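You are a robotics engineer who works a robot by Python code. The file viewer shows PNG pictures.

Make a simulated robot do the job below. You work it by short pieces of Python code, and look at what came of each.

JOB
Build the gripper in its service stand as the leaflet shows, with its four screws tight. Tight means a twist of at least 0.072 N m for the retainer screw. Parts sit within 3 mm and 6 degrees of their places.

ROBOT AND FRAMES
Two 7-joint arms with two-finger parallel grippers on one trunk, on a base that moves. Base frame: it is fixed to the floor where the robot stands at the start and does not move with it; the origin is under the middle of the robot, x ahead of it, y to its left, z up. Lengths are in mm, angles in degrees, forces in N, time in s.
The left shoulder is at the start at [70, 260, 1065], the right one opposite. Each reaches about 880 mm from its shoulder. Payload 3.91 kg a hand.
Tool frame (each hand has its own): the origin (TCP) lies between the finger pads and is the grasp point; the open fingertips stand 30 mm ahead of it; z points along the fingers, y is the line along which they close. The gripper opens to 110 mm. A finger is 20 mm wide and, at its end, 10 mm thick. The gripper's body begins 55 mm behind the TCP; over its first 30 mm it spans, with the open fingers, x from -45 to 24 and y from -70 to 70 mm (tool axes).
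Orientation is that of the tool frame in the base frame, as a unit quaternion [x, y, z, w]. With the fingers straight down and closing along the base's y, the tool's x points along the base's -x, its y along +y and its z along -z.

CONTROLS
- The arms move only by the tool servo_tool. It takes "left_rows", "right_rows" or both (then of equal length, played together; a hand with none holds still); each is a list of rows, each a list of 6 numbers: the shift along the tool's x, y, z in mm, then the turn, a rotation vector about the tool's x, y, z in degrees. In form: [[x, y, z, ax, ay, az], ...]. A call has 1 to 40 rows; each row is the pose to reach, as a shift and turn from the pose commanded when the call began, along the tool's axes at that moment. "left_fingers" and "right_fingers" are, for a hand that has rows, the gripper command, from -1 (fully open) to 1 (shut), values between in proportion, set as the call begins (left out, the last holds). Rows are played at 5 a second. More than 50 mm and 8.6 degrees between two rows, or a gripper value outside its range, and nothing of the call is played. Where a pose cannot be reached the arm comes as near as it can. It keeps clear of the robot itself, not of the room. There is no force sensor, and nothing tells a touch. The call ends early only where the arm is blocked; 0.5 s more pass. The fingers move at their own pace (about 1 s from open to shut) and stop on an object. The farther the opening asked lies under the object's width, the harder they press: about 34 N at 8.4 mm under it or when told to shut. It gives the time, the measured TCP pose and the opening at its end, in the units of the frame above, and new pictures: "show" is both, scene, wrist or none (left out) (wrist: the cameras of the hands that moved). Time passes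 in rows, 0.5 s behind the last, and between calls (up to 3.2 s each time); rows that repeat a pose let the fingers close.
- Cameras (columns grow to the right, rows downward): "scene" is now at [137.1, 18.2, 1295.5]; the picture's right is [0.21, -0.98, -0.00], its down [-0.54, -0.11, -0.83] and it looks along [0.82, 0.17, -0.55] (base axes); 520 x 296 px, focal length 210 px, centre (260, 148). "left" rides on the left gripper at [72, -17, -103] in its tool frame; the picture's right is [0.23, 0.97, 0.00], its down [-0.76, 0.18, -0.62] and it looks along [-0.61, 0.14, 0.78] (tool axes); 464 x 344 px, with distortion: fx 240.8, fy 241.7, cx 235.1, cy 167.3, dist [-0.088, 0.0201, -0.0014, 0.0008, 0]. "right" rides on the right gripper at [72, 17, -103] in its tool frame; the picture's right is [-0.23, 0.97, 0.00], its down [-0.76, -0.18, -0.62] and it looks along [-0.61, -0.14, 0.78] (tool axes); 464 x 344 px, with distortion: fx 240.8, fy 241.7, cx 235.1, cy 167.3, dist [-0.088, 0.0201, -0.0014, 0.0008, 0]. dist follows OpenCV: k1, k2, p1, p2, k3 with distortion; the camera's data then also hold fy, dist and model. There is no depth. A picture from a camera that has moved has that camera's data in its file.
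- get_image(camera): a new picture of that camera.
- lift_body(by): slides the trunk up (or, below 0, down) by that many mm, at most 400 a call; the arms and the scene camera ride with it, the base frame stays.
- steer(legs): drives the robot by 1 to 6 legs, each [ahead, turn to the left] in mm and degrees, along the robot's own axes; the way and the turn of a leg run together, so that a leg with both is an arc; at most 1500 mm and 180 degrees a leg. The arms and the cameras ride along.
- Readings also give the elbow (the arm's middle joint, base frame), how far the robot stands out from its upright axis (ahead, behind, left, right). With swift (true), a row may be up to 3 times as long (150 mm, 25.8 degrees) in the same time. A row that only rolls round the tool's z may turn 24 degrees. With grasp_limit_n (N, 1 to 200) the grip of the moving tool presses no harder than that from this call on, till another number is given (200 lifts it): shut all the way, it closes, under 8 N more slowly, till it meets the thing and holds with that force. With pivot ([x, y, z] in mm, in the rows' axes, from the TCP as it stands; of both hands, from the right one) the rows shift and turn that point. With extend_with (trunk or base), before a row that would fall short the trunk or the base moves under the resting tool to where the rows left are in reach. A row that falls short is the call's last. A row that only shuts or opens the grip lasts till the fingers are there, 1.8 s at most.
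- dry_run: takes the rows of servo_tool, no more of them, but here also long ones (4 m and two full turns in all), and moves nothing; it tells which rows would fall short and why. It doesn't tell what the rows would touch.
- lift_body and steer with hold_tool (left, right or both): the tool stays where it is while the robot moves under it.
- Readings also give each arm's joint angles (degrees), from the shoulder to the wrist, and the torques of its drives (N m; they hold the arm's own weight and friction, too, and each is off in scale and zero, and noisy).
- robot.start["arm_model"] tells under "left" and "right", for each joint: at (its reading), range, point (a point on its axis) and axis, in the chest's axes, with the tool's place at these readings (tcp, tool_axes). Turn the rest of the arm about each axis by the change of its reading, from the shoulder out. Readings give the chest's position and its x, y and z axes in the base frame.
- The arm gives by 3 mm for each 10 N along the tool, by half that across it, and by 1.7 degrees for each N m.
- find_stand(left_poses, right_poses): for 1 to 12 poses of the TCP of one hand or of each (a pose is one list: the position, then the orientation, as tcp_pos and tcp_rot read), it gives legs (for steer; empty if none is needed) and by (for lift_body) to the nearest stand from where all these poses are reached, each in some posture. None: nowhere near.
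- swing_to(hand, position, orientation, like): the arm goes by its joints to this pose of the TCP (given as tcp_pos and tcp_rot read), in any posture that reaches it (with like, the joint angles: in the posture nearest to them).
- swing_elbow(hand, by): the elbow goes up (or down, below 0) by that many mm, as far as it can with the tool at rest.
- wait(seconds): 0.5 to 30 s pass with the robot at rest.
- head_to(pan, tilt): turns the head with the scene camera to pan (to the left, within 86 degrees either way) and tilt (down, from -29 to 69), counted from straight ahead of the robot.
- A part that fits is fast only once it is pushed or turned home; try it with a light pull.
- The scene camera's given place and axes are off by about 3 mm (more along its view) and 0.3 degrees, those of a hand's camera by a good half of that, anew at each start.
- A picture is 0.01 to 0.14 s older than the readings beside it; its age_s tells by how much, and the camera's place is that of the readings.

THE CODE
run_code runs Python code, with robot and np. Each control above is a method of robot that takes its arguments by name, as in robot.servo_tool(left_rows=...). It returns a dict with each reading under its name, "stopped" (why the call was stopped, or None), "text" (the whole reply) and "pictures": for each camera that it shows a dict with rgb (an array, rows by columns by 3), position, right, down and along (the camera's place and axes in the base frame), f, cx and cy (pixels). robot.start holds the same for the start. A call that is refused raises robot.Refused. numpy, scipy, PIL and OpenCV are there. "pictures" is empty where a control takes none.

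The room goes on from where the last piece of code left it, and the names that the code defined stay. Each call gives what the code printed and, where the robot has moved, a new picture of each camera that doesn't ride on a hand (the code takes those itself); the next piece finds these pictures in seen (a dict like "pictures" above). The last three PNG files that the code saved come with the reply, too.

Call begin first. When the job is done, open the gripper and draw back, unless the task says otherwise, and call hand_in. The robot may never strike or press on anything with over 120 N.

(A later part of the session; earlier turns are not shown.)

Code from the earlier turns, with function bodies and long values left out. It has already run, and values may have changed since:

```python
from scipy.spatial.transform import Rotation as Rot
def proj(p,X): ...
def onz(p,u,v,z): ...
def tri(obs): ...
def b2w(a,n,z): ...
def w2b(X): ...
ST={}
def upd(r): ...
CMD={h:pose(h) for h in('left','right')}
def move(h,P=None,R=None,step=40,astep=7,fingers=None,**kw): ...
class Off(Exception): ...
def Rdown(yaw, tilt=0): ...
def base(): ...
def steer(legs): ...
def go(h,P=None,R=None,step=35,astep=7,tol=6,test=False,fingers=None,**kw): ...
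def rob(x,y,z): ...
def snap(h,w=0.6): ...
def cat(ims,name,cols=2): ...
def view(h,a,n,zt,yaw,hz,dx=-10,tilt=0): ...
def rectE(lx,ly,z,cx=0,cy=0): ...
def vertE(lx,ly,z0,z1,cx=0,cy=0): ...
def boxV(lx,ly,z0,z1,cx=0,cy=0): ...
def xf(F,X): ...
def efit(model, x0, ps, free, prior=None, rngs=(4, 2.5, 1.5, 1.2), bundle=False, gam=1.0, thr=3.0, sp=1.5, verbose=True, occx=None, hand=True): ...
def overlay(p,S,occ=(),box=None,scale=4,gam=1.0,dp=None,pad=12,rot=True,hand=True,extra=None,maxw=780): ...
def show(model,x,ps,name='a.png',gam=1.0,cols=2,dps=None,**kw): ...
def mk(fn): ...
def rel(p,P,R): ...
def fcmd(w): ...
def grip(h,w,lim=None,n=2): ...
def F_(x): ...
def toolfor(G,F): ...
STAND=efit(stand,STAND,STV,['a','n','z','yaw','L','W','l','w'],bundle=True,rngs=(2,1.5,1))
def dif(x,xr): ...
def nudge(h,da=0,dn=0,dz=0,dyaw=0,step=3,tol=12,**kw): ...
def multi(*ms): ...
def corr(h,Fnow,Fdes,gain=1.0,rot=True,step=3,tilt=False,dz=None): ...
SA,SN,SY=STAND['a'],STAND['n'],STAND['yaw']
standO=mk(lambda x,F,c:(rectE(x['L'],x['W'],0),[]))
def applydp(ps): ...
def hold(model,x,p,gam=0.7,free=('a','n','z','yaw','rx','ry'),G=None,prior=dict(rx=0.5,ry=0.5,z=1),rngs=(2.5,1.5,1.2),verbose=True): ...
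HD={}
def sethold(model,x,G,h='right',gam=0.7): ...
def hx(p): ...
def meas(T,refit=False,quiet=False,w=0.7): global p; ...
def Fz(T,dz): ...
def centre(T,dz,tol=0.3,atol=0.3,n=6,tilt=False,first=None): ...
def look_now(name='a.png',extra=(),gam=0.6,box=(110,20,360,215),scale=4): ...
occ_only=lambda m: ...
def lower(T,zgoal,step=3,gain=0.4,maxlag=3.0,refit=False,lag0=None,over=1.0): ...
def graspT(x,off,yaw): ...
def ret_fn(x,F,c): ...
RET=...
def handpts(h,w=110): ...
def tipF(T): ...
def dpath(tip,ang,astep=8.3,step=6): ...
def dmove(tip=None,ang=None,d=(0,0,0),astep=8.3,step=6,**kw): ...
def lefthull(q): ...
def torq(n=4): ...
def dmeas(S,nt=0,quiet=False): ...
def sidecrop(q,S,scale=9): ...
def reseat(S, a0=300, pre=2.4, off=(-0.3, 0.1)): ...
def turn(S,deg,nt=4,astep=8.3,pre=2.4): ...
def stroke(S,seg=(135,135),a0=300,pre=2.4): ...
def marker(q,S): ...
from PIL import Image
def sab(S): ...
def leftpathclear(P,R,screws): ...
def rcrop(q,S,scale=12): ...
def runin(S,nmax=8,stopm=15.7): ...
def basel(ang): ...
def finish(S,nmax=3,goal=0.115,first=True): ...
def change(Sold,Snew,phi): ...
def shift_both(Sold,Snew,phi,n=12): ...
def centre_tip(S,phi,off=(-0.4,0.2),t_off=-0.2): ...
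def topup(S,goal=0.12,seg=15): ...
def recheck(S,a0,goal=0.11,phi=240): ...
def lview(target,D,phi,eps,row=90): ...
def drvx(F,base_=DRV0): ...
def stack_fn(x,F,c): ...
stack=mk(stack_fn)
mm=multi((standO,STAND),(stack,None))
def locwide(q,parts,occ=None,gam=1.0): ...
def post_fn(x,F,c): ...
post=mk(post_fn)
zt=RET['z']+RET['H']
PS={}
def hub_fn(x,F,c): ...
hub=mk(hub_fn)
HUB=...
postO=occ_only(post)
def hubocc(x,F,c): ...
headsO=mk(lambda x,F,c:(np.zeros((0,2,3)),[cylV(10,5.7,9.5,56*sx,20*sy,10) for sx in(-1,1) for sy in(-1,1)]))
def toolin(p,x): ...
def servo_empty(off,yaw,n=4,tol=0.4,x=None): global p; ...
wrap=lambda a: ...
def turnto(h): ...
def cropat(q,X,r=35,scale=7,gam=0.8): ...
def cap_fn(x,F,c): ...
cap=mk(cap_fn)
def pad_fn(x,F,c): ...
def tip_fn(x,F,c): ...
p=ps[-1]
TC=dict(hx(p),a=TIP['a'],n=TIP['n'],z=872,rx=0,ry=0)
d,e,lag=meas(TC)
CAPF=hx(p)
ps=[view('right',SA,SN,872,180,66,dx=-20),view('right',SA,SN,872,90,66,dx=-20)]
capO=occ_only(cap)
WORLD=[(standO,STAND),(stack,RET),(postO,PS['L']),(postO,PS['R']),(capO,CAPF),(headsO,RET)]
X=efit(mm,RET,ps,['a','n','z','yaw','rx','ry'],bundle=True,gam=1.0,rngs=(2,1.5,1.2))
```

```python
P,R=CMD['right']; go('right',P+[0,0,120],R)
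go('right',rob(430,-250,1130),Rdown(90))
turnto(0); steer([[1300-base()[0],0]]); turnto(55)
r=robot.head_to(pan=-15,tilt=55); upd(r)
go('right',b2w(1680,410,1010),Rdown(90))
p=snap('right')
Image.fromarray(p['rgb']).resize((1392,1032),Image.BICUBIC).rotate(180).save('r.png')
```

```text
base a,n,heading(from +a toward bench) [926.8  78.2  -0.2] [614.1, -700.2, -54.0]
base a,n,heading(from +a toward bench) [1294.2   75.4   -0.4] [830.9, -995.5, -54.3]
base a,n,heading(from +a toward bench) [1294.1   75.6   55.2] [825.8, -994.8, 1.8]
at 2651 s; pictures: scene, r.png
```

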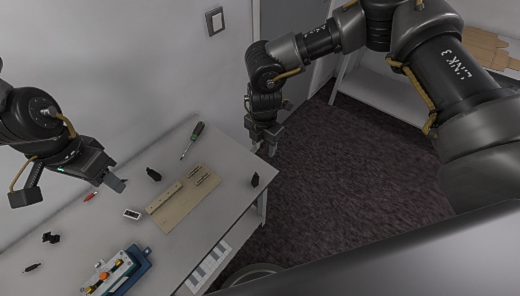

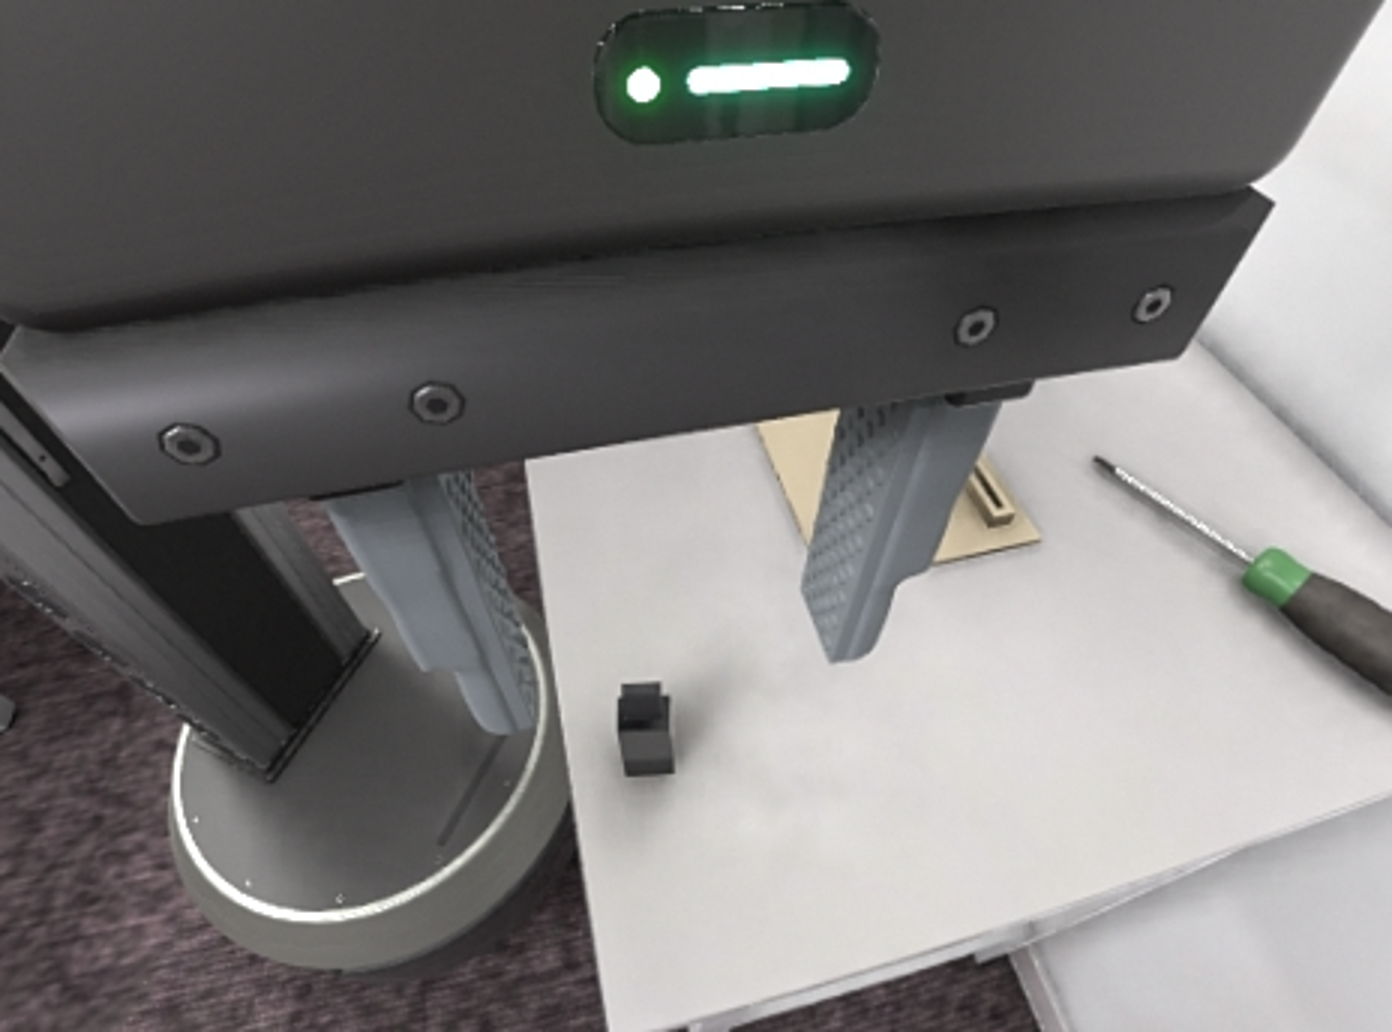

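```python
c=w2b(onz(p,464-650/3,344-760/3,805)); print(c)
fa,fn=c[0]-8,c[1]
grip('right',80)
FV=[]
for yaw in (90,0,180,270):
    try:
        FV.append(view('right',fa,fn,835,yaw,85,dx=15))
    except Off: print('skip',yaw)
cat([cropat(q,b2w(fa,fn,838),r=55,scale=7,gam=0.55) for q in FV],'a.png',2)
```

```text
[1635.09  406.17  805.  ]
at 2669 s; pictures: scene, a.png
```

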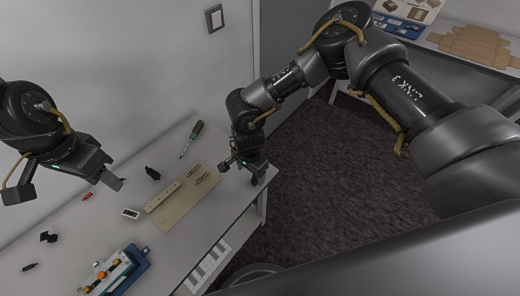

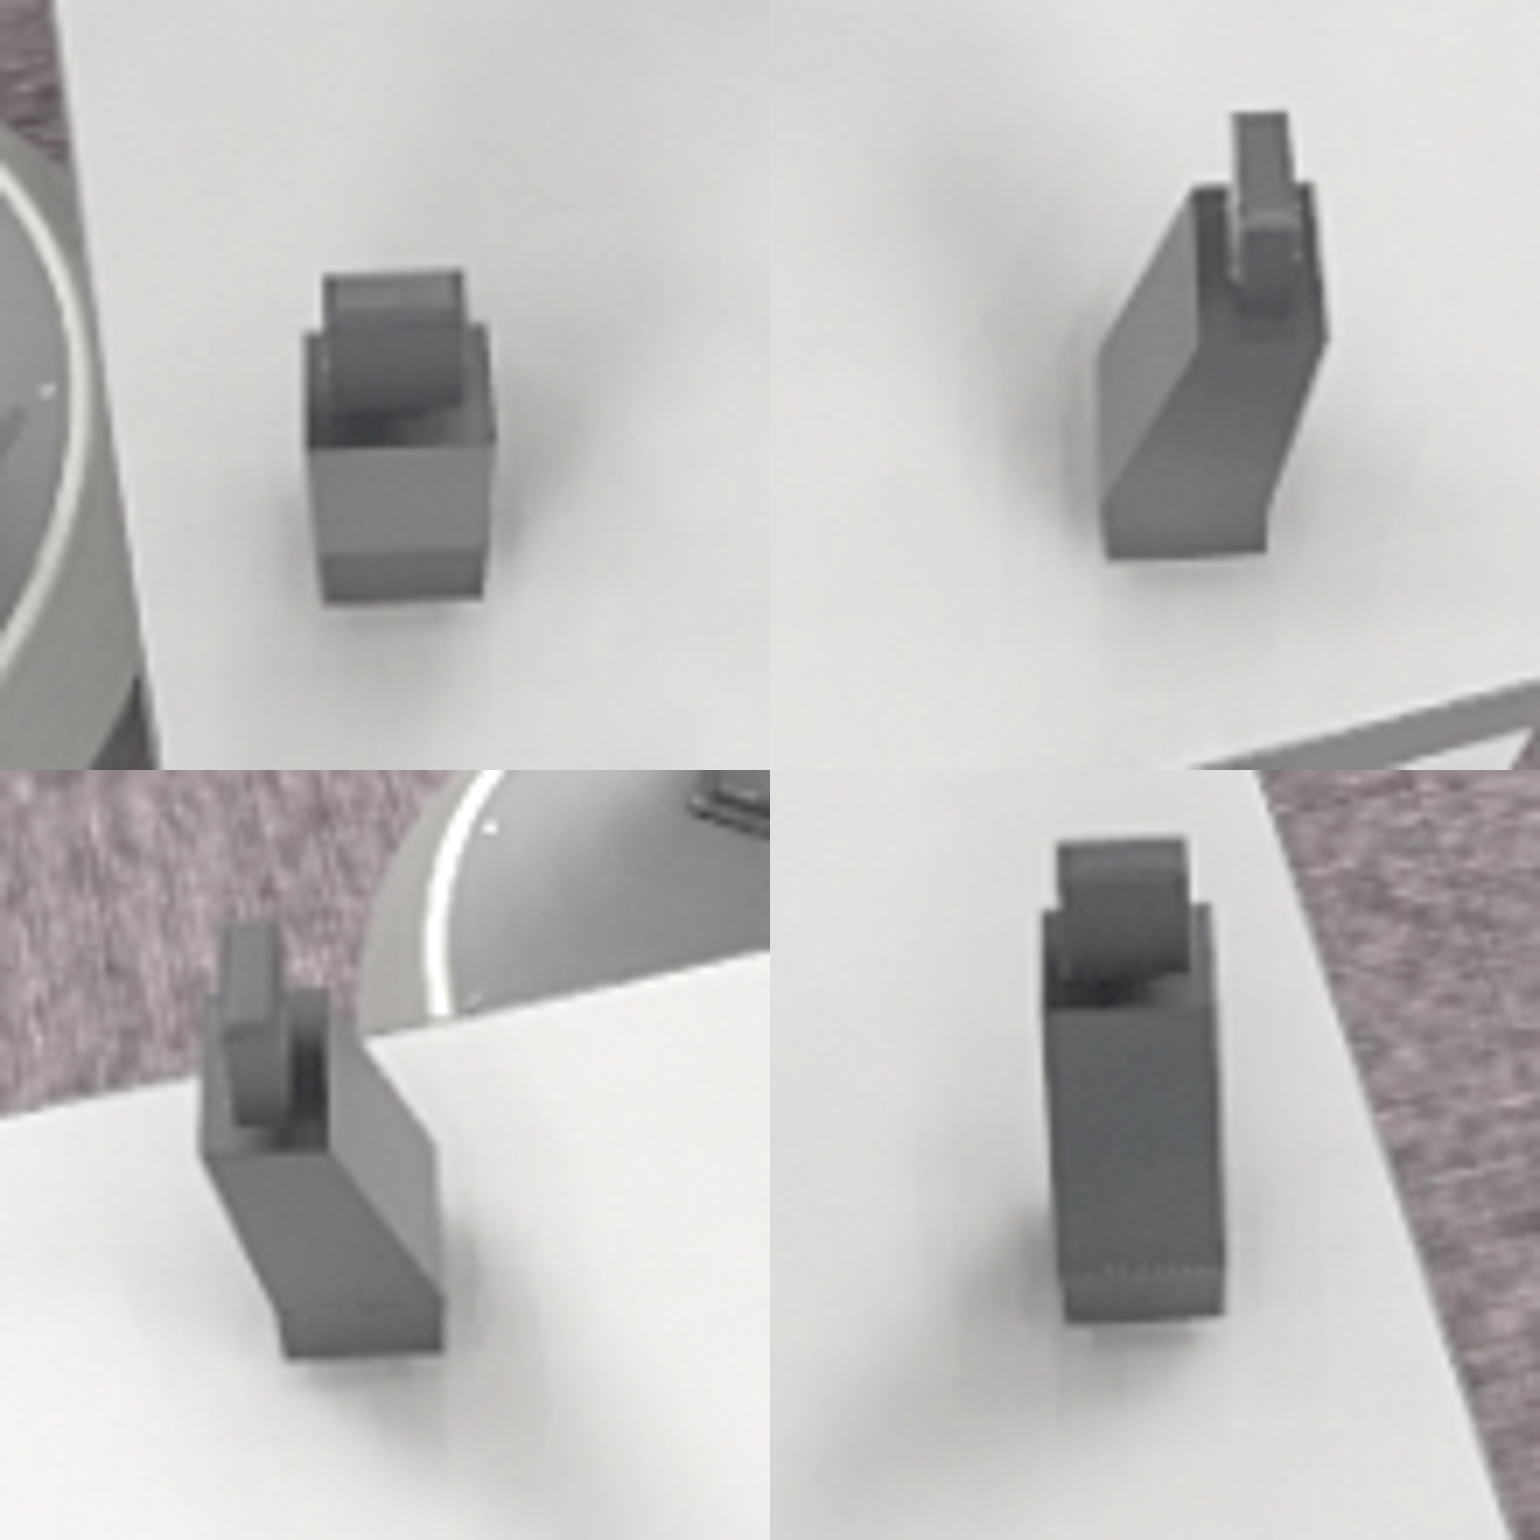

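```python
def cp_(i,X,Y,ctr=None,r=55,s=7,V=None):
    V=FV if V is None else V; q=V[i]; u=proj(q,b2w(fa,fn,838) if ctr is None else ctr)[0].astype(int); return (q,u[0]+r-X/s-0.5,u[1]+r-Y/s-0.5)
for nm,o in dict(topFL=[cp_(1,427,347),cp_(2,326,220)],topFR=[cp_(1,558,340),cp_(2,207,226)],topBL=[cp_(1,422,187),cp_(2,328,382)],topBR=[cp_(1,542,184),cp_(2,203,388)],
                 tangBL=[cp_(1,462,114),cp_(2,282,258)],tangFR=[cp_(1,527,213),cp_(2,222,157)]).items():
    X,r_=tri(o); print(nm,np.round(w2b(X),1),r_)
for o in [cp_(1,337,558),cp_(1,496,550),cp_(2,286,588),cp_(2,443,582)]: print(np.round(w2b(onz(*o,799.7)),1))
```

```text
topFL [1630.9  397.   861.9] [0.08, 0.08]
topFR [1644.3  394.7  861.9] [0.39, 0.39]
topBL [1634.6  416.3  861.9] [0.11, 0.11]
topBR [1647.8  413.8  861.7] [0.33, 0.33]
tangBL [1637.7  412.   881.8] [0.37, 0.37]
tangFR [1641.3  399.2  881.8] [0.23, 0.23]
[1618.8  399.1  799.7]
[1640.   395.4  799.7]
[1642.7  414.9  799.7]
[1622.   418.9  799.7]
at 2669 s; pictures: none, as the robot has not moved
```

```python
def fing_fn(x,F,c):
    L,W,Hk,Ht,l,e,tl,tw,H=[x[k] for k in('L','W','Hk','Ht','l','e','tl','tw','H')]
    E=rectE(L,W,0)+vertE(L,W,0,Hk)+rectE(l,W,Ht,cx=e)+vertE(tl,tw,Ht+1,H-0.8,cx=e)+rectE(tl-0.4,tw-0.4,H-0.2,cx=e)
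    E+=[(np.array([i*L/2,j*W/2,Hk]),np.array([e+i*l/2,j*W/2,Ht])) for i in(-1,1) for j in(-1,1)]
    k=0.3
    O=[boxV(L-k,W-k,0.05,Hk),np.vstack([boxV(L-k,W-k,Hk,Hk),boxV(l-k,W-k,Ht-0.1,Ht-0.1,cx=e)]),boxV(tl-0.7,tw-0.7,Ht-1,H-0.5,cx=e)]
    return E,O
fing=mk(fing_fn)
F2=dict(a=1630.9,n=407.1,z=799.7,yaw=-10.4,L=21.5,W=20,Hk=18,Ht=62,l=13.6,e=8.6,tl=6,tw=14,H=82)
F2=efit(fing,F2,FV,['a','n','yaw','L','W','Hk','Ht','l','e','tl','tw','H'],bundle=True,gam=0.6,rngs=(3,2,1.5,1.2))
show(fing,F2,FV,gam=0.55,dps=efit.dp,cols=4,maxw=800)
```

```text
n 611 med px 0.17 a=1630.71±0.28 n=406.99±0.26 yaw=-10.19±0.37 L=21.76±0.28 W=20.38±0.17 Hk=19.72±1.12 Ht=62.10±0.36 l=13.67±0.16 e=8.99±0.16 tl=6.00±0.20 tw=14.06±0.21 H=81.24±0.34
at 2669 s; pictures: a.png
```

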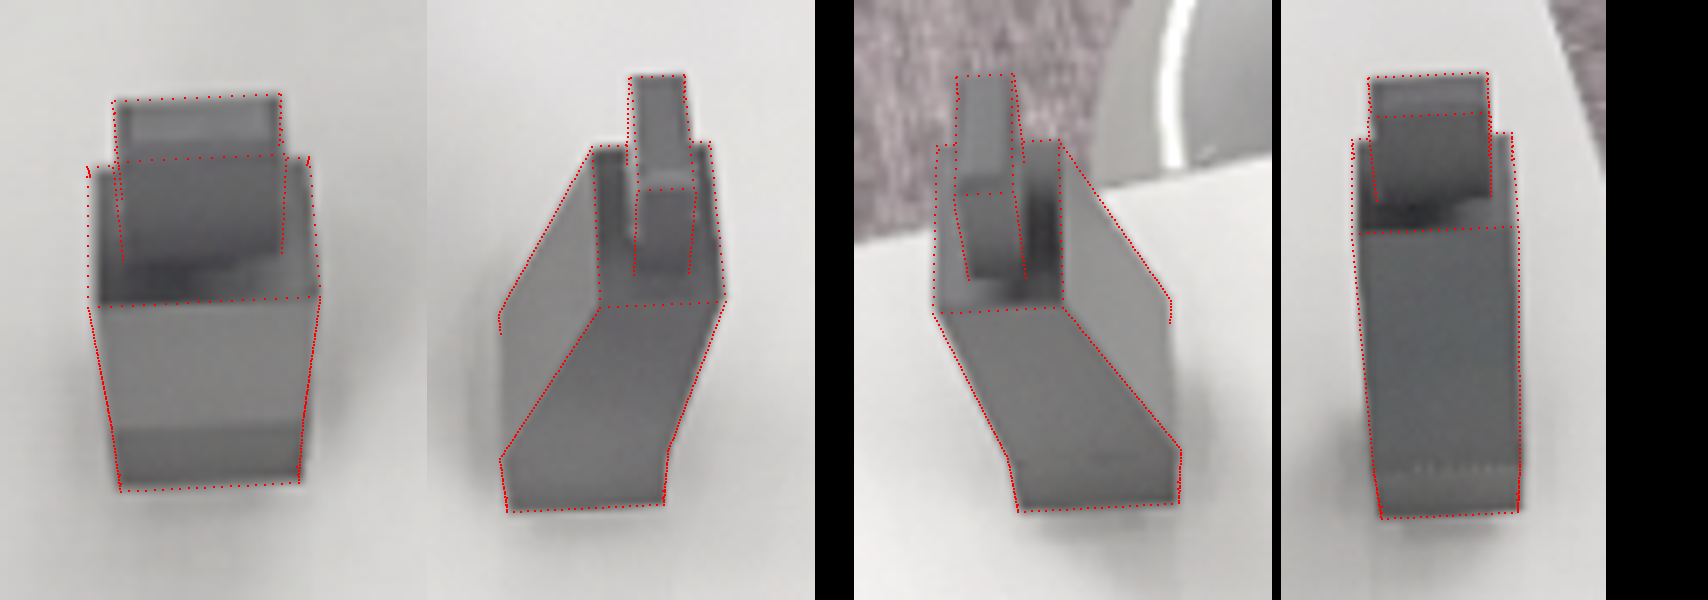

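```python
F2.update(L=22,W=20.2,Hk=20,Ht=62,l=13.8,e=9,tl=6,tw=14,H=81.5)
def pick(model,x,off,yaw,w,up,gam,lim=200,free=('a','n','yaw')):
    global p
    P,R=graspT(x,off,yaw)
    go('right',P+[0,0,up],R,fingers=fcmd(w)); p=snap('right')
    x1=efit(model,x,[p],list(free),gam=gam,rngs=(4,2.5,1.5,1.2))
    if abs(x1['a']-x['a'])+abs(x1['n']-x['n'])>5 or efit.med>0.4: show(model,x1,[p],gam=0.6); raise Off()
    P,R=rel(p,*graspT(x1,off,yaw)); go('right',P+[0,0,10],R,step=12); go('right',P,R,step=4)
    for i in range(3):
        p=snap('right'); x2=efit(model,x1,[p],list(free),gam=gam,rngs=(2.5,1.5,1.2)); e=toolin(p,x2)-np.array(off); print('e',np.round(e,2))
        if np.abs(e[:2]).max()<0.6: break
        e[2]=0; P,R=CMD['right']; move('right',P-0.8*F_(x2)[1]@e,R,step=3,tol=8)
    return x2
x2=pick(fing,F2,(3,0,50),90,42,75,0.6)
cat([overlay(p,*fing(x2,p),box=(170,40,310,220),scale=5,gam=0.55)],'a.png')
```

```text
n 138 med px 0.25 a=1630.76±0.12 n=407.84±0.19 yaw=-11.13±1.01
n 220 med px 0.37 a=1630.87±0.08 n=408.15±0.11 yaw=-10.02±0.54
e [ 0.28  1.24 -0.39]
n 210 med px 0.35 a=1630.39±0.08 n=406.45±0.12 yaw=-10.00±0.59
e [ 0.07  0.14 -1.15]
at 2681 s; pictures: scene, a.png
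```

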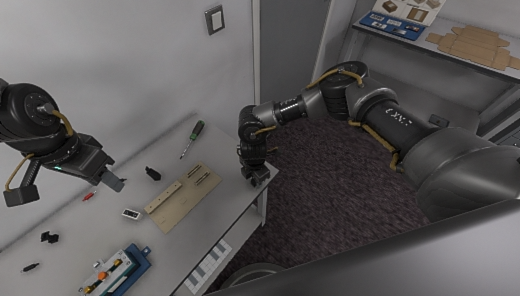

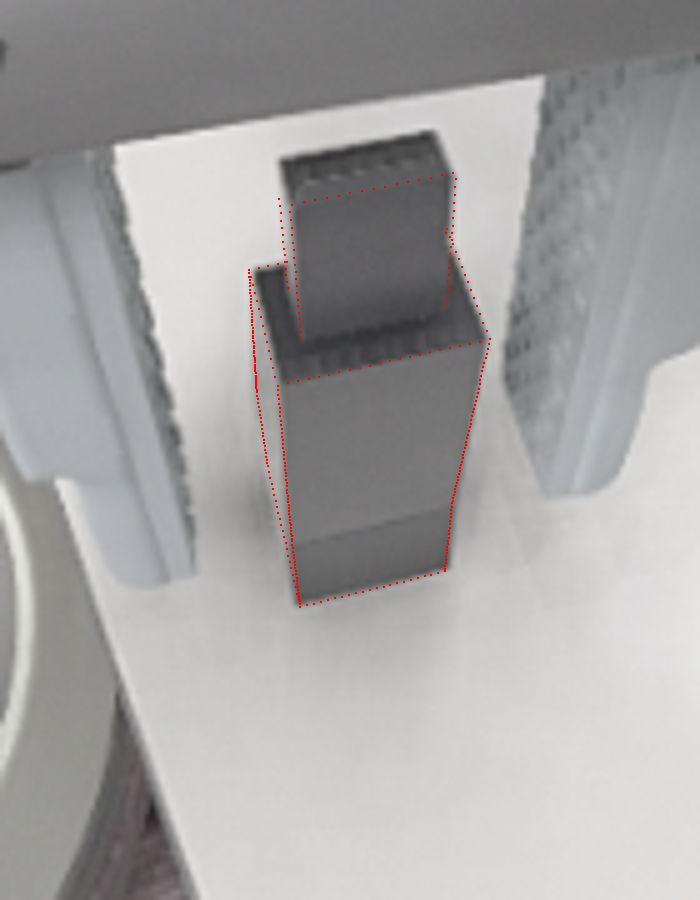

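```python
print(grip('right',0,lim=200,n=4))
p=snap('right'); x3,G=hold(fing,x2,p,gam=0.8,prior=dict(rx=0.4,ry=0.4,z=0.7))
ims=[overlay(p,*fing(x3,p),box=(180,50,300,200),scale=5,gam=0.55)]
nudge('right',dz=50,step=8)
p=snap('right'); x4,G2=hold(fing,x3,p,gam=0.8,G=G,prior=dict(rx=0.4,ry=0.4,z=0.3))
ims.append(overlay(p,*fing(x4,p),box=(180,50,300,200),scale=5,gam=0.55))
cat(ims,'a.png'); sethold(fing,x4,G2,gam=0.8)
```

```text
21.4
n 175 med px 0.18 a=1629.76±0.25 n=406.82±0.32 z=799.70±0.51 yaw=-12.69±0.75 rx=0.16±0.22 ry=0.18±0.17
in hand (array([-3.28, -0.41, 48.74]), array([ 0.39, -0.24,  1.28])) 21.4
n 165 med px 0.16 a=1629.51±0.18 n=407.50±0.26 z=850.01±0.28 yaw=-12.75±0.74 rx=0.47±0.19 ry=0.34±0.15
in hand (array([-3.36, -0.73, 48.76]), array([ 0.72, -0.31,  1.37])) 21.4
at 2686 s; pictures: scene, a.png
```

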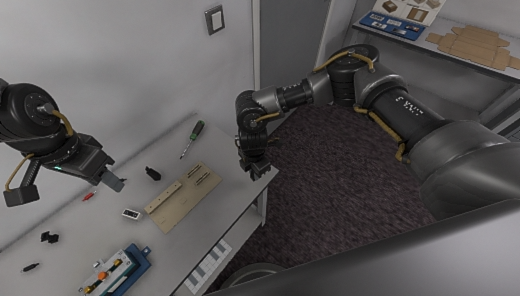

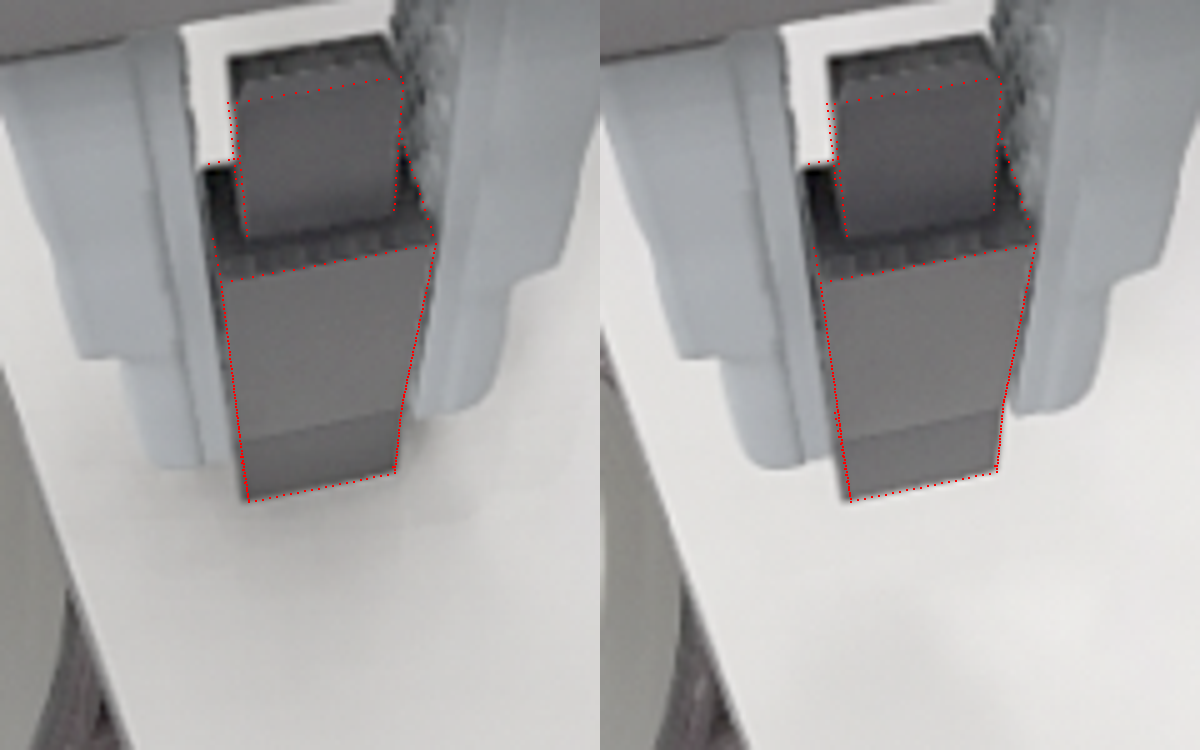

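```python
Rg=Rot.from_euler('xyz',[0.1,-0.25,0.2],degrees=True).as_matrix()@np.diag([1,-1,-1.])
print(np.round(G2[1],3),np.round(Rg,3))
G3=(np.array([-3.3,-0.2,48.75]),Rg); HD['G']=G3
go('right',b2w(1630,410,1060),CMD['right'][1])
go('right',rob(450,-250,1060),Rdown(55+10))
turnto(125)
print(w2b(CMD['left'][0]),w2b(np.array(ST['left_elbow'])),w2b(CMD['right'][0]))
o=F_(PS['L'])[0]; ob=w2b(o)
TF1=dict(F2,a=ob[0],n=ob[1],z=zt+0.3,yaw=RET['yaw'],rx=0,ry=0)
P,R=toolfor(G3,Fz(TF1,45))
go('right',P+[0,0,70],R); go('right',P,R,step=15)
p=snap('right'); locwide(p,WORLD,fing(hx(p),p)[1]); print(ST['right_joint angles'])
look_now(box=(130,10,350,220),scale=4.5,gam=0.8,extra=[(post,PS['L'])])
```

```text
[[ 1.    0.02  0.01]
 [ 0.02 -1.    0.01]
 [ 0.01 -0.01 -1.  ]] [[ 1.  0.  0.]
 [ 0. -1.  0.]
 [ 0. -0. -1.]]
base a,n,heading(from +a toward bench) [1294.2   77.3  123.8] [827.3, -999.9, 69.9]
[ 865.17  270.88 1137.3 ] [ 704.05  104.59 1467.7 ] [1251.78  591.78 1059.  ]
locwide 452 0.14 [-0.7 -0.  -1.1]
[92.4, 9.8, -116.0, 101.8, -64.7, -2.3, 123.2]
at 2699 s; pictures: scene, a.png
```

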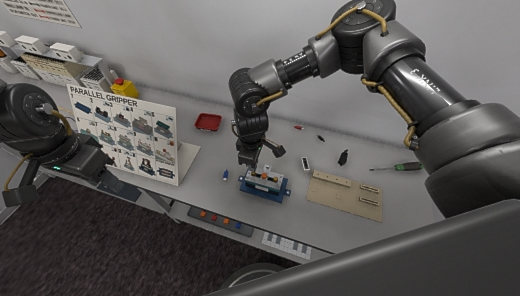

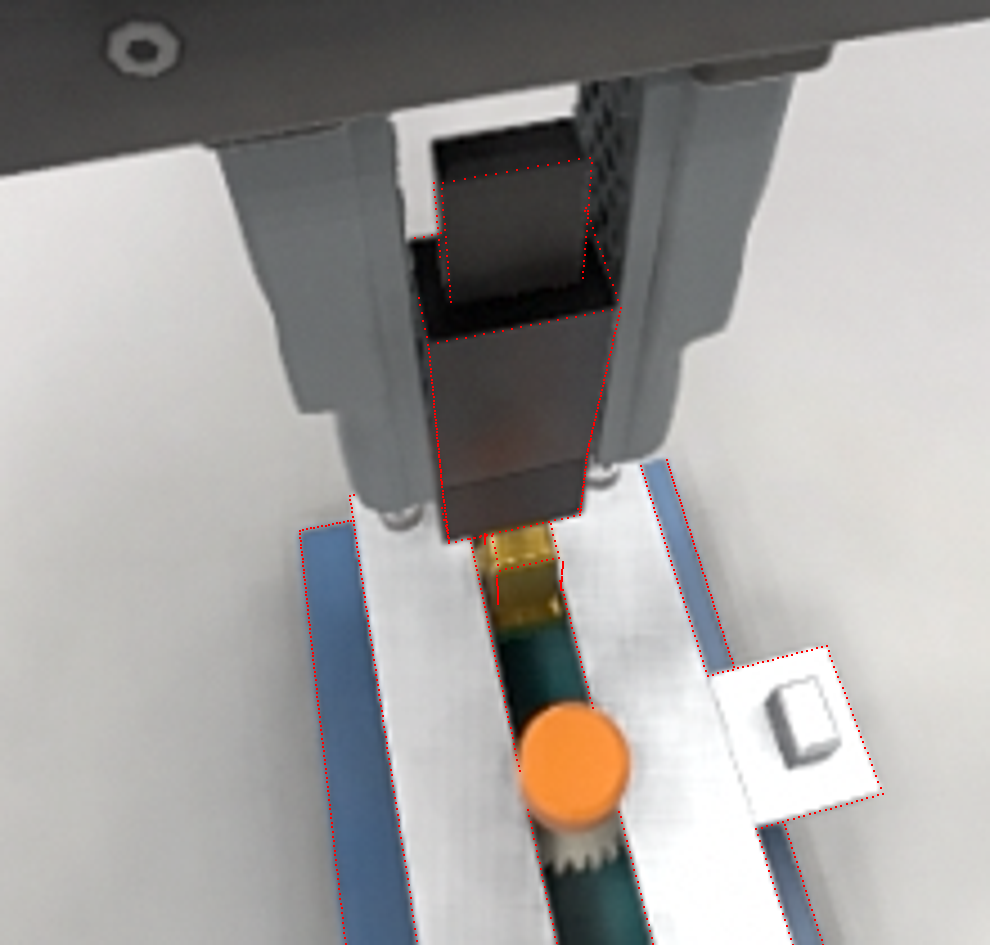

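```python
def survey_post(k,yaws,hz=85,dx=-28,x=None,mdl=None,free=('a','n')):
    x=PS[k] if x is None else x; mdl=mdl or post
    ps=[view('right',x['a'],x['n'],x['z']+x['H'],y,hz,dx=dx) for y in yaws]
    for q in ps: locwide(q,WORLD,HD['model'](hx(q),q)[1] if HD.get('model') else None)
    X=efit(multi(*([WORLD[0]]+WORLD[2:]),(stack,None)),RET,ps,['a','n','z','yaw'],bundle=True,gam=1.0,rngs=(2,1.5,1.2)); applydp(ps); print(dif(X,RET)); RET.update(a=X['a'],n=X['n'],yaw=X['yaw'])
    occ=[xf(F_(RET),o_) for o_ in ret_fn(RET,None,None)[1][:5]]
    x.update(efit(mdl,x,ps,list(free),gam=0.8,rngs=(2.5,1.5,1.2),occx=occ)); print(k,F_(RET)[1].T@(F_(x)[0]-F_(RET)[0]))
    cat([overlay(q,*mdl(x,q),scale=None,maxw=500,pad=8,gam=0.8) for q in ps],'a.png',4)
    return ps
ps=survey_post('L',(90,180,270),hz=75)
```

```text
locwide 452 0.14 [-0.3 -0.8 -0.8]
locwide 464 0.12 [ 0.6 -0.8  0.2]
locwide 441 0.14 [ 0.2 -0.1 -1.1]
n 1359 med px 0.12 a=1145.19±0.12 n=514.62±0.09 z=862.68±0.25 yaw=0.97±0.07
(array([ 0.09,  0.08, -0.16]), array([ 0.  ,  0.  , -0.01]))
n 112 med px 0.41 a=1104.49±0.13 n=514.12±0.13
L [-40.7    0.19   5.7 ]
at 2707 s; pictures: scene, a.png
```

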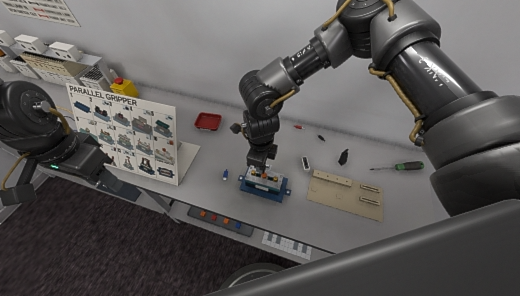

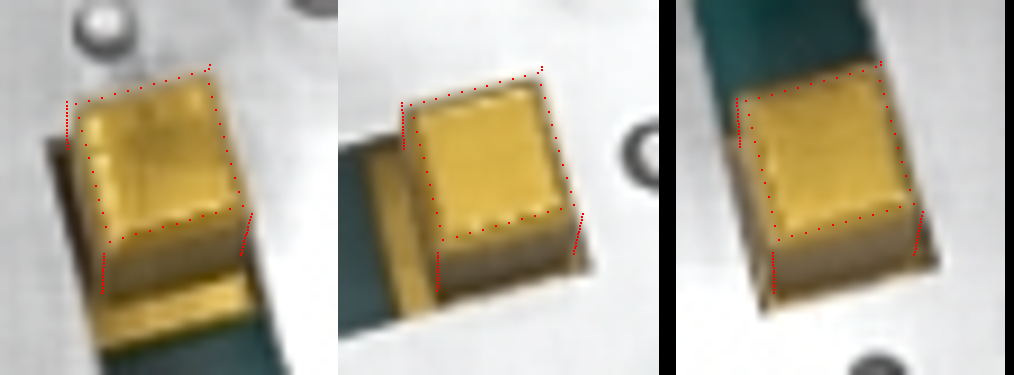

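```python
TF1.update(a=PS['L']['a']+0.1,n=PS['L']['n']-0.05,yaw=RET['yaw'])
P,R=toolfor(HD['G'],Fz(TF1,45)); go('right',P,R); meas(TF1)
corr('right',F_(hx(p)),Fz(TF1,21),1.0,step=8,tilt=True)
d,e,lag=centre(TF1,18,tol=0.3,atol=0.8)
look_now(box=(150,30,330,200),scale=5.5,gam=0.8)
d,e,lag=lower(TF1,10,step=1.8,gain=0.5,maxlag=2.4)
```

```text
d [ 0.   -2.49 45.1 ] e [-0.1   0.16  0.04] lag [ 0.2 -2.4  0.1] J [24.43, -0.69, 6.05, 0.45] n 457 0.15 sh 0.3 
d [-0.09  0.43 21.08] e [ 0.03 -0.41  0.06] lag [-0.3 -2.   0.2] J [24.42, -0.45, 5.8, 1.07] n 480 0.17 sh 0.6 
d [ 0.28 -0.33 18.85] e [ 0.03 -0.42  0.03] lag [ 0.  -2.3  1. ] J [24.54, -0.19, 5.45, 1.43] n 484 0.18 sh 0.4 
d [ 0.   -0.2  17.29] e [ 0.05 -0.43  0.06] lag [-0.1 -2.4  0.1] J [24.89, -0.14, 5.71, 1.25] n 484 0.19 sh 0.3 
d [-0.   -0.12 14.9 ] e [ 0.07 -0.48  0.06] lag [-0.1 -2.5 -0.5] J [24.15, -0.02, 5.78, 0.88] n 484 0.19 sh 0.4 
d [-0.64  0.95 13.99] e [ 0.03 -0.43  0.04] lag [-0.8 -1.4  0.4] J [24.41, -0.44, 6.14, 1.32] n 486 0.18 sh 0.4 
d [ 0.35  0.4  11.74] e [ 0.01 -0.34  0.03] lag [-0.  -1.5 -0.1] J [24.7, -0.54, 5.76, 1.14] n 483 0.19 sh 0.5 
d [ 0.13  0.74 10.42] e [-0.03 -0.46  0.02] lag [-0.2 -0.9  0.4] J [24.07, -0.57, 5.55, 1.44] n 488 0.20 sh 0.7 
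d [0.36 0.02 8.85] e [ 0.13 -0.45  0.03] lag [ 0.2 -1.4  0. ] J [24.22, -0.35, 5.5, 1.66] n 491 0.17 sh 0.5 
lag0 0.1
at 2725 s; pictures: scene, a.png
```

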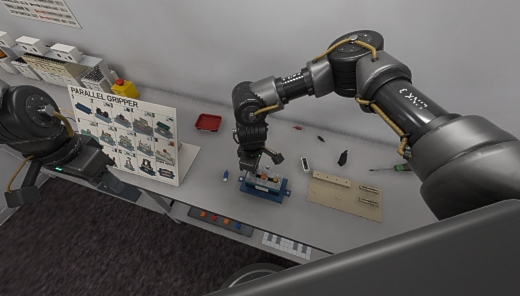

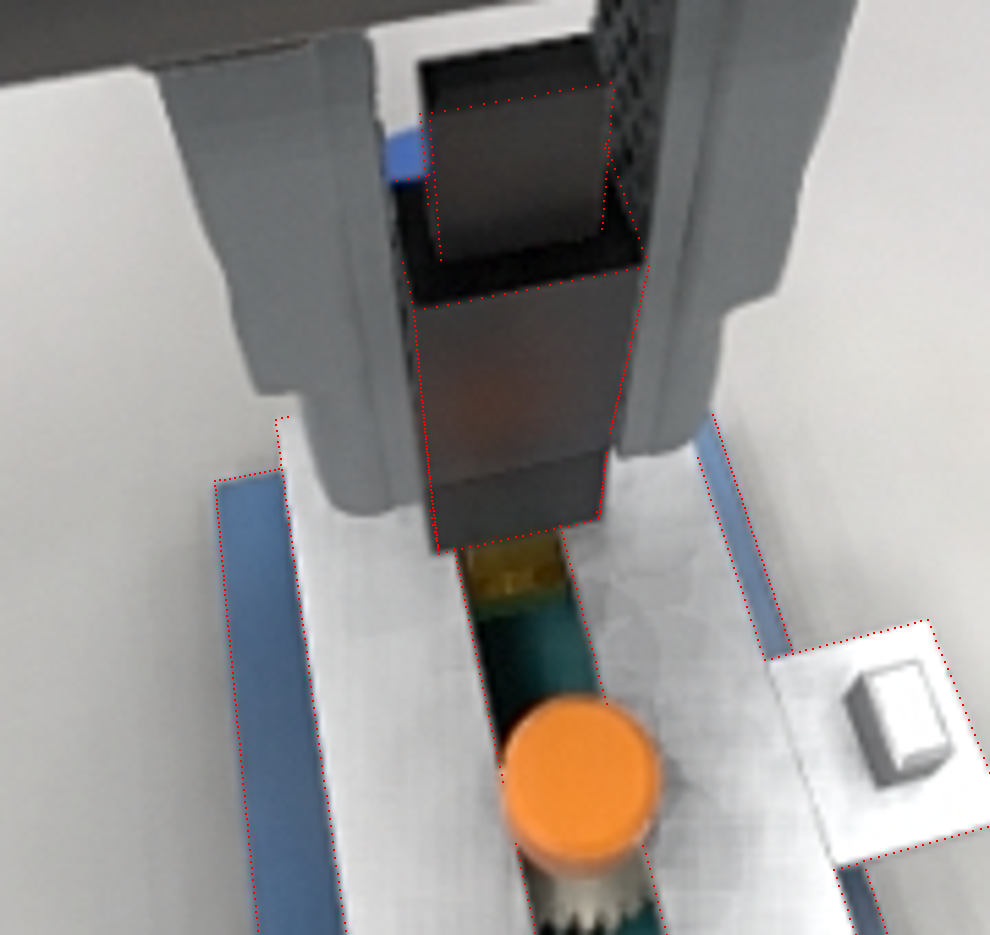

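```python
TF1['a']+=0.4; TF1['n']+=0.2
d,e,lag=lower(TF1,-3,step=2,gain=0.4,maxlag=3.0,lag0=0.1)
nudge('right',dz=-3,step=1.5); d,e,lag=meas(TF1,refit=True)
look_now(box=(150,30,330,200),scale=5.5,gam=0.8)
```

```text
d [-0.25 -0.26  6.49] e [ 0.15 -0.35  0.02] lag [ 0.  -1.6 -0.3] J [23.16, -1.41, 6.1, 2.29] n 490 0.21 sh 0.4 
d [-0.33 -0.04  4.87] e [ 0.   -0.4   0.05] lag [-0.2 -1.3  0. ] J [24.22, -0.26, 5.79, 1.5] n 493 0.22 sh 0.8 
d [-0.33 -0.26  3.53] e [ 0.22 -0.39 -0.01] lag [-0.3 -1.8  0.7] J [22.95, -1.48, 6.2, 2.39] n 499 0.21 sh 1.2 
d [0.01 0.1  0.52] e [ 0.23 -0.06  0.06] lag [ 0.2 -1.5 -0.3] J [23.32, -1.31, 5.54, 2.99] n 494 0.15 sh 0.6 
d [-0.05  0.06  0.46] e [ 0.22 -0.09  0.06] lag [ 0.1 -1.5  1.6] J [20.48, -1.6, 4.57, 2.65] n 497 0.15 sh 0.6 
d [-0.05  0.12  0.45] e [ 0.12  0.04 -0.18] lag [ 0.2 -1.3  3.6] J [19.54, -1.14, 3.88, 0.97] n 498 0.17 sh 0.5 
lag0 0.1
d [-0.03  0.11  0.62] e [ 0.09  0.13 -0.17] lag [ 0.3 -1.3  6.8] J [16.12, -1.02, 2.89, 1.17] n 495 0.18 sh 0.9  refit [-0.27  0.77 -0.24] [ 0.37 -0.07 -1.21]
at 2734 s; pictures: scene, a.png
```

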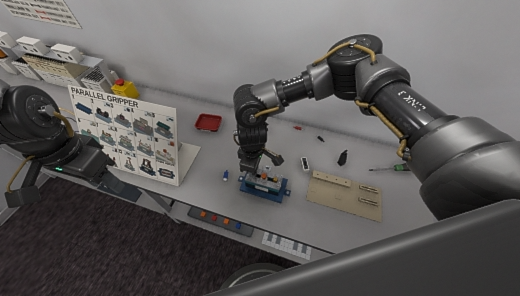

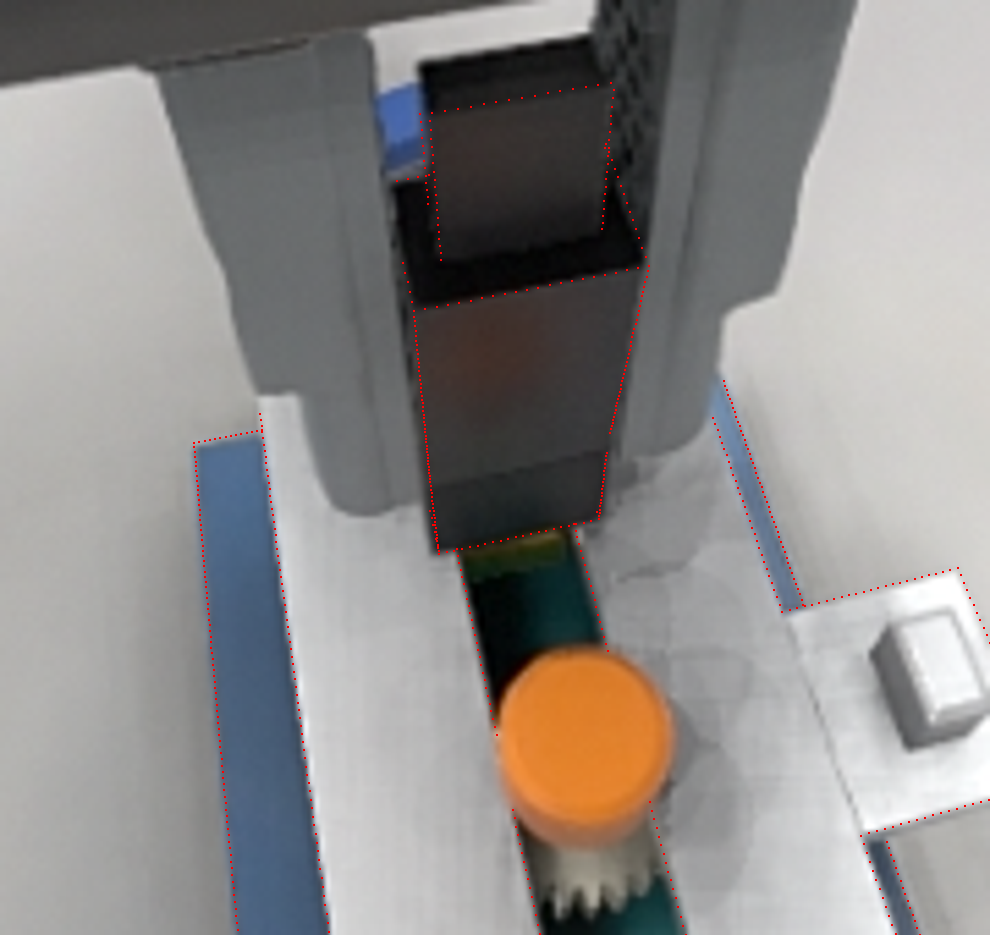

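```python
def pulltest(T,lag0,n=2):
    d,e,lag=meas(T,quiet=True)
    nudge('right',dz=lag[2]-lag0,step=1.5); d,e,lag=meas(T)
    for i in range(n):
        nudge('right',dz=1.0,step=1.2); d,e,lag=meas(T)
    nudge('right',dz=-n*1.0-2.5,step=1.5); return meas(T)
pulltest(TF1,0.1)
FL=hx(p)
grip('right',40,lim=200,n=3)
nudge('right',dz=75,step=8)
fingO=occ_only(fing)
WORLD=[(standO,STAND),(stack,RET),(fingO,FL),(postO,PS['R']),(capO,CAPF),(headsO,RET)]
HD['model']=None
p=snap('right'); locwide(p,WORLD)
FL.update(efit(fing,dict(FL,rx=0,ry=0),[p],['a','n','yaw'],gam=0.7,rngs=(2,1.2))); print(F_(RET)[1].T@(F_(FL)[0]-F_(RET)[0]))
cat([overlay(p,*multi((standO,STAND),(stack,RET),(fing,FL))({},p),box=(130,0,350,180),scale=4.5,gam=0.7)],'a.png')
```

```text
d [-0.25  0.19  0.8 ] e [ 0.01  0.05 -0.27] lag [-0.  -1.2  0.3] J [23.53, -0.58, 6.24, 1.16] n 497 0.20 sh 0.9 
d [-0.6   0.15  0.82] e [ 0.23  0.05 -0.32] lag [-0.4 -1.4 -0.7] J [24.69, -0.97, 6.4, 2.25] n 502 0.14 sh 0.5 
d [-0.69  0.28  1.43] e [ 0.21  0.13 -0.41] lag [-0.4 -1.3 -1.1] J [26.15, -0.73, 7.31, 1.1] n 495 0.22 sh 0.8 
d [-0.44  0.73  0.66] e [ 0.17  0.04 -0.45] lag [-0.2 -0.8  2.6] J [20.81, -1.1, 4.53, 1.15] n 499 0.13 sh 0.5 
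locwide 401 0.12 [ 0.4  0.2 -1.2]
n 144 med px 0.25 a=1104.71±0.12 n=514.81±0.19 yaw=0.77±1.02
[-40.47   0.88   6.66]
at 2745 s; pictures: scene, a.png
```

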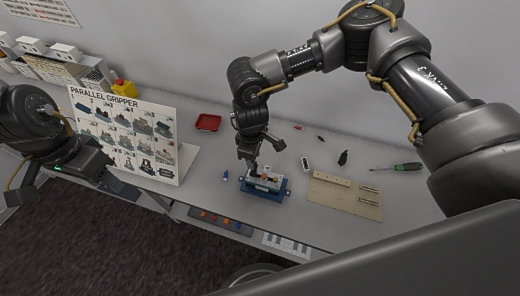

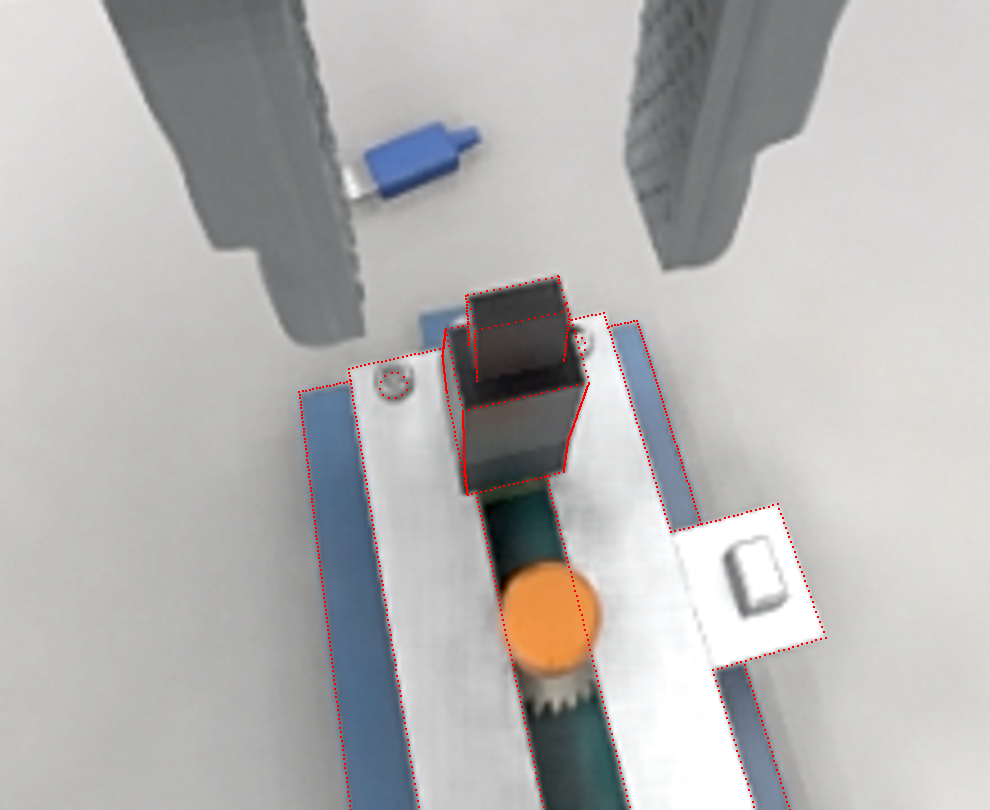

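```python
P,R=CMD['right']; go('right',P+[0,0,40],R)
def wallclear(P,R,h='right',w=60): return 858-w2b(xf((P,R),handpts(h,w)))[:,1].max()
P,R=b2w(1470,700,990),Rdown(70); print(wallclear(P,R))
go('right',b2w(1300,600,1040),Rdown(80)); go('right',P,R,fingers=fcmd(70))
p=snap('right')
Image.fromarray((255*(p['rgb']/255)**0.7).astype(np.uint8)).resize((1392,1032),Image.BICUBIC).rotate(180).save('r.png')
```

```text
76.8306100953314
at 2750 s; pictures: scene, r.png
```

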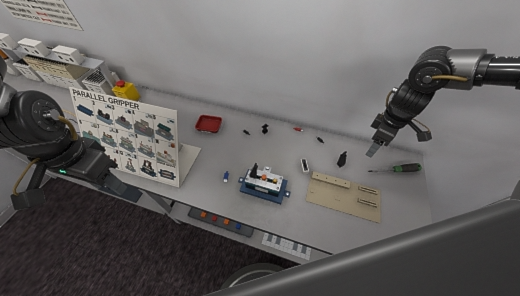

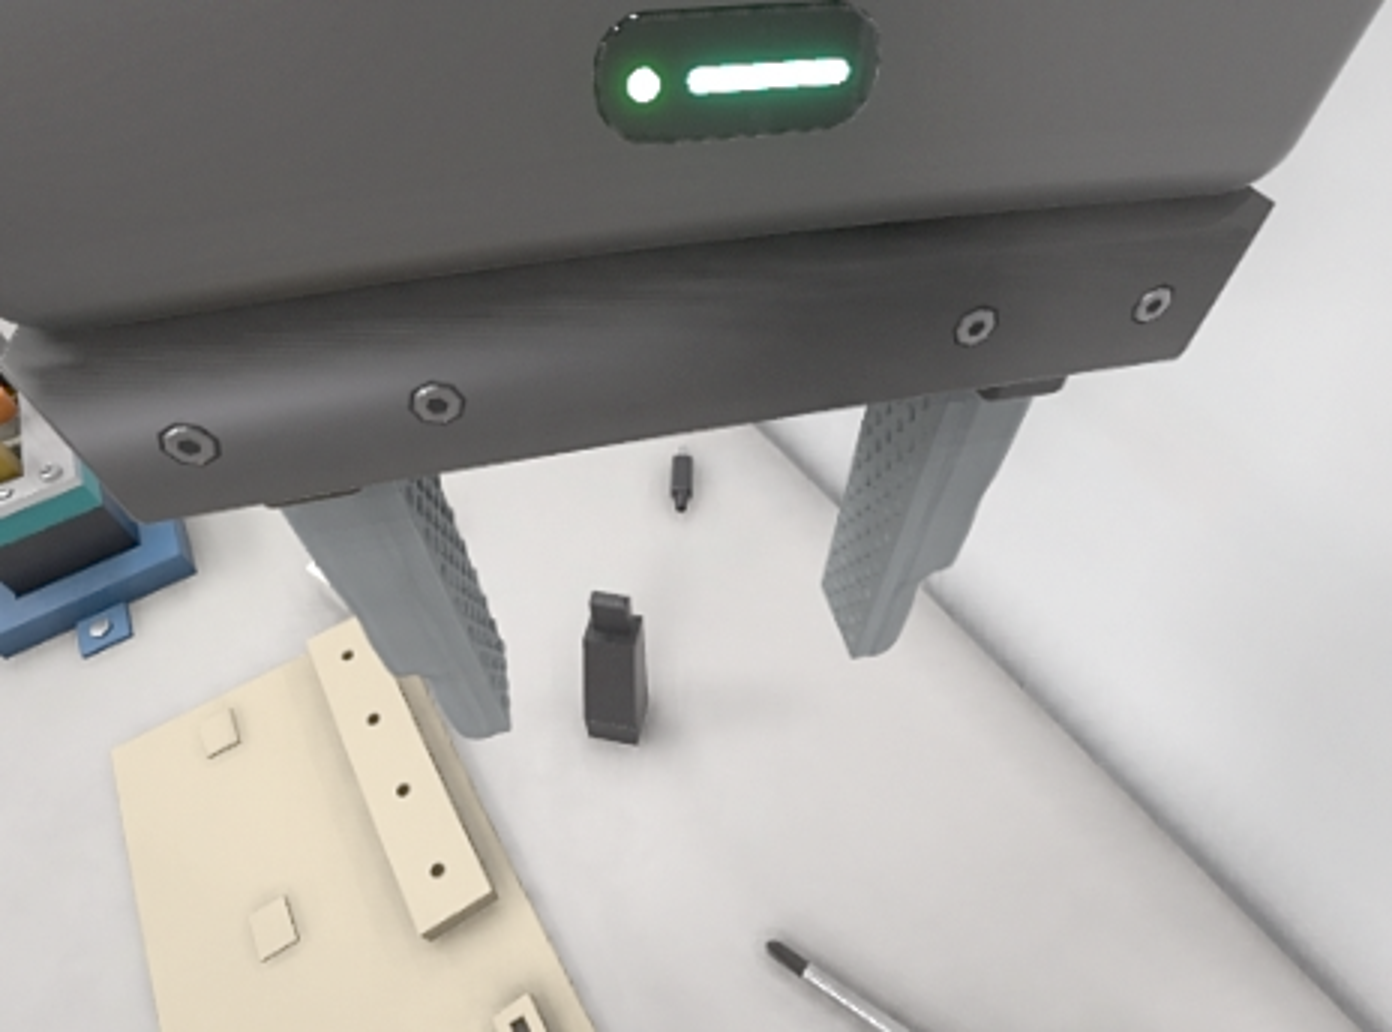

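```python
c1=w2b(onz(p,464-587/3-0.5,344-736/3-0.5,799.7)); c2=w2b(onz(p,464-639/3-0.5,344-743/3-0.5,799.7)); print(c1,c2)
e_=(c2-c1)[:2]; e_/=np.linalg.norm(e_); dn_=np.array([-e_[1],e_[0]]); ctr=(c1+c2)[:2]/2+11*dn_; yaw0=np.degrees(np.arctan2(dn_[1],dn_[0])); print(ctr,yaw0)
F1=dict(F2,a=ctr[0],n=ctr[1],z=799.7,yaw=yaw0)
FV=[]
for yaw in (60,130,240):
    R=Rdown(yaw); print(wallclear(b2w(ctr[0],ctr[1],925)+15*R[:,0],R))
    FV.append(view('right',ctr[0],ctr[1],835,yaw,90,dx=15))
F1=efit(fing,F1,FV,['a','n','yaw'],bundle=True,gam=0.6,rngs=(6,4,2.5,1.5,1.2))
show(fing,F1,FV,gam=0.55,dps=efit.dp,cols=4,maxw=800)
```

```text
[1409.34  692.3   799.7 ] [1424.06  709.44  799.7 ]
[1408.36  708.04] 139.33017290848065
74.34025518536612
69.91310279137315
56.088966491330666
n 446 med px 0.25 a=1408.71±0.30 n=708.35±0.29 yaw=136.72±0.48
at 2760 s; pictures: scene, a.png
```

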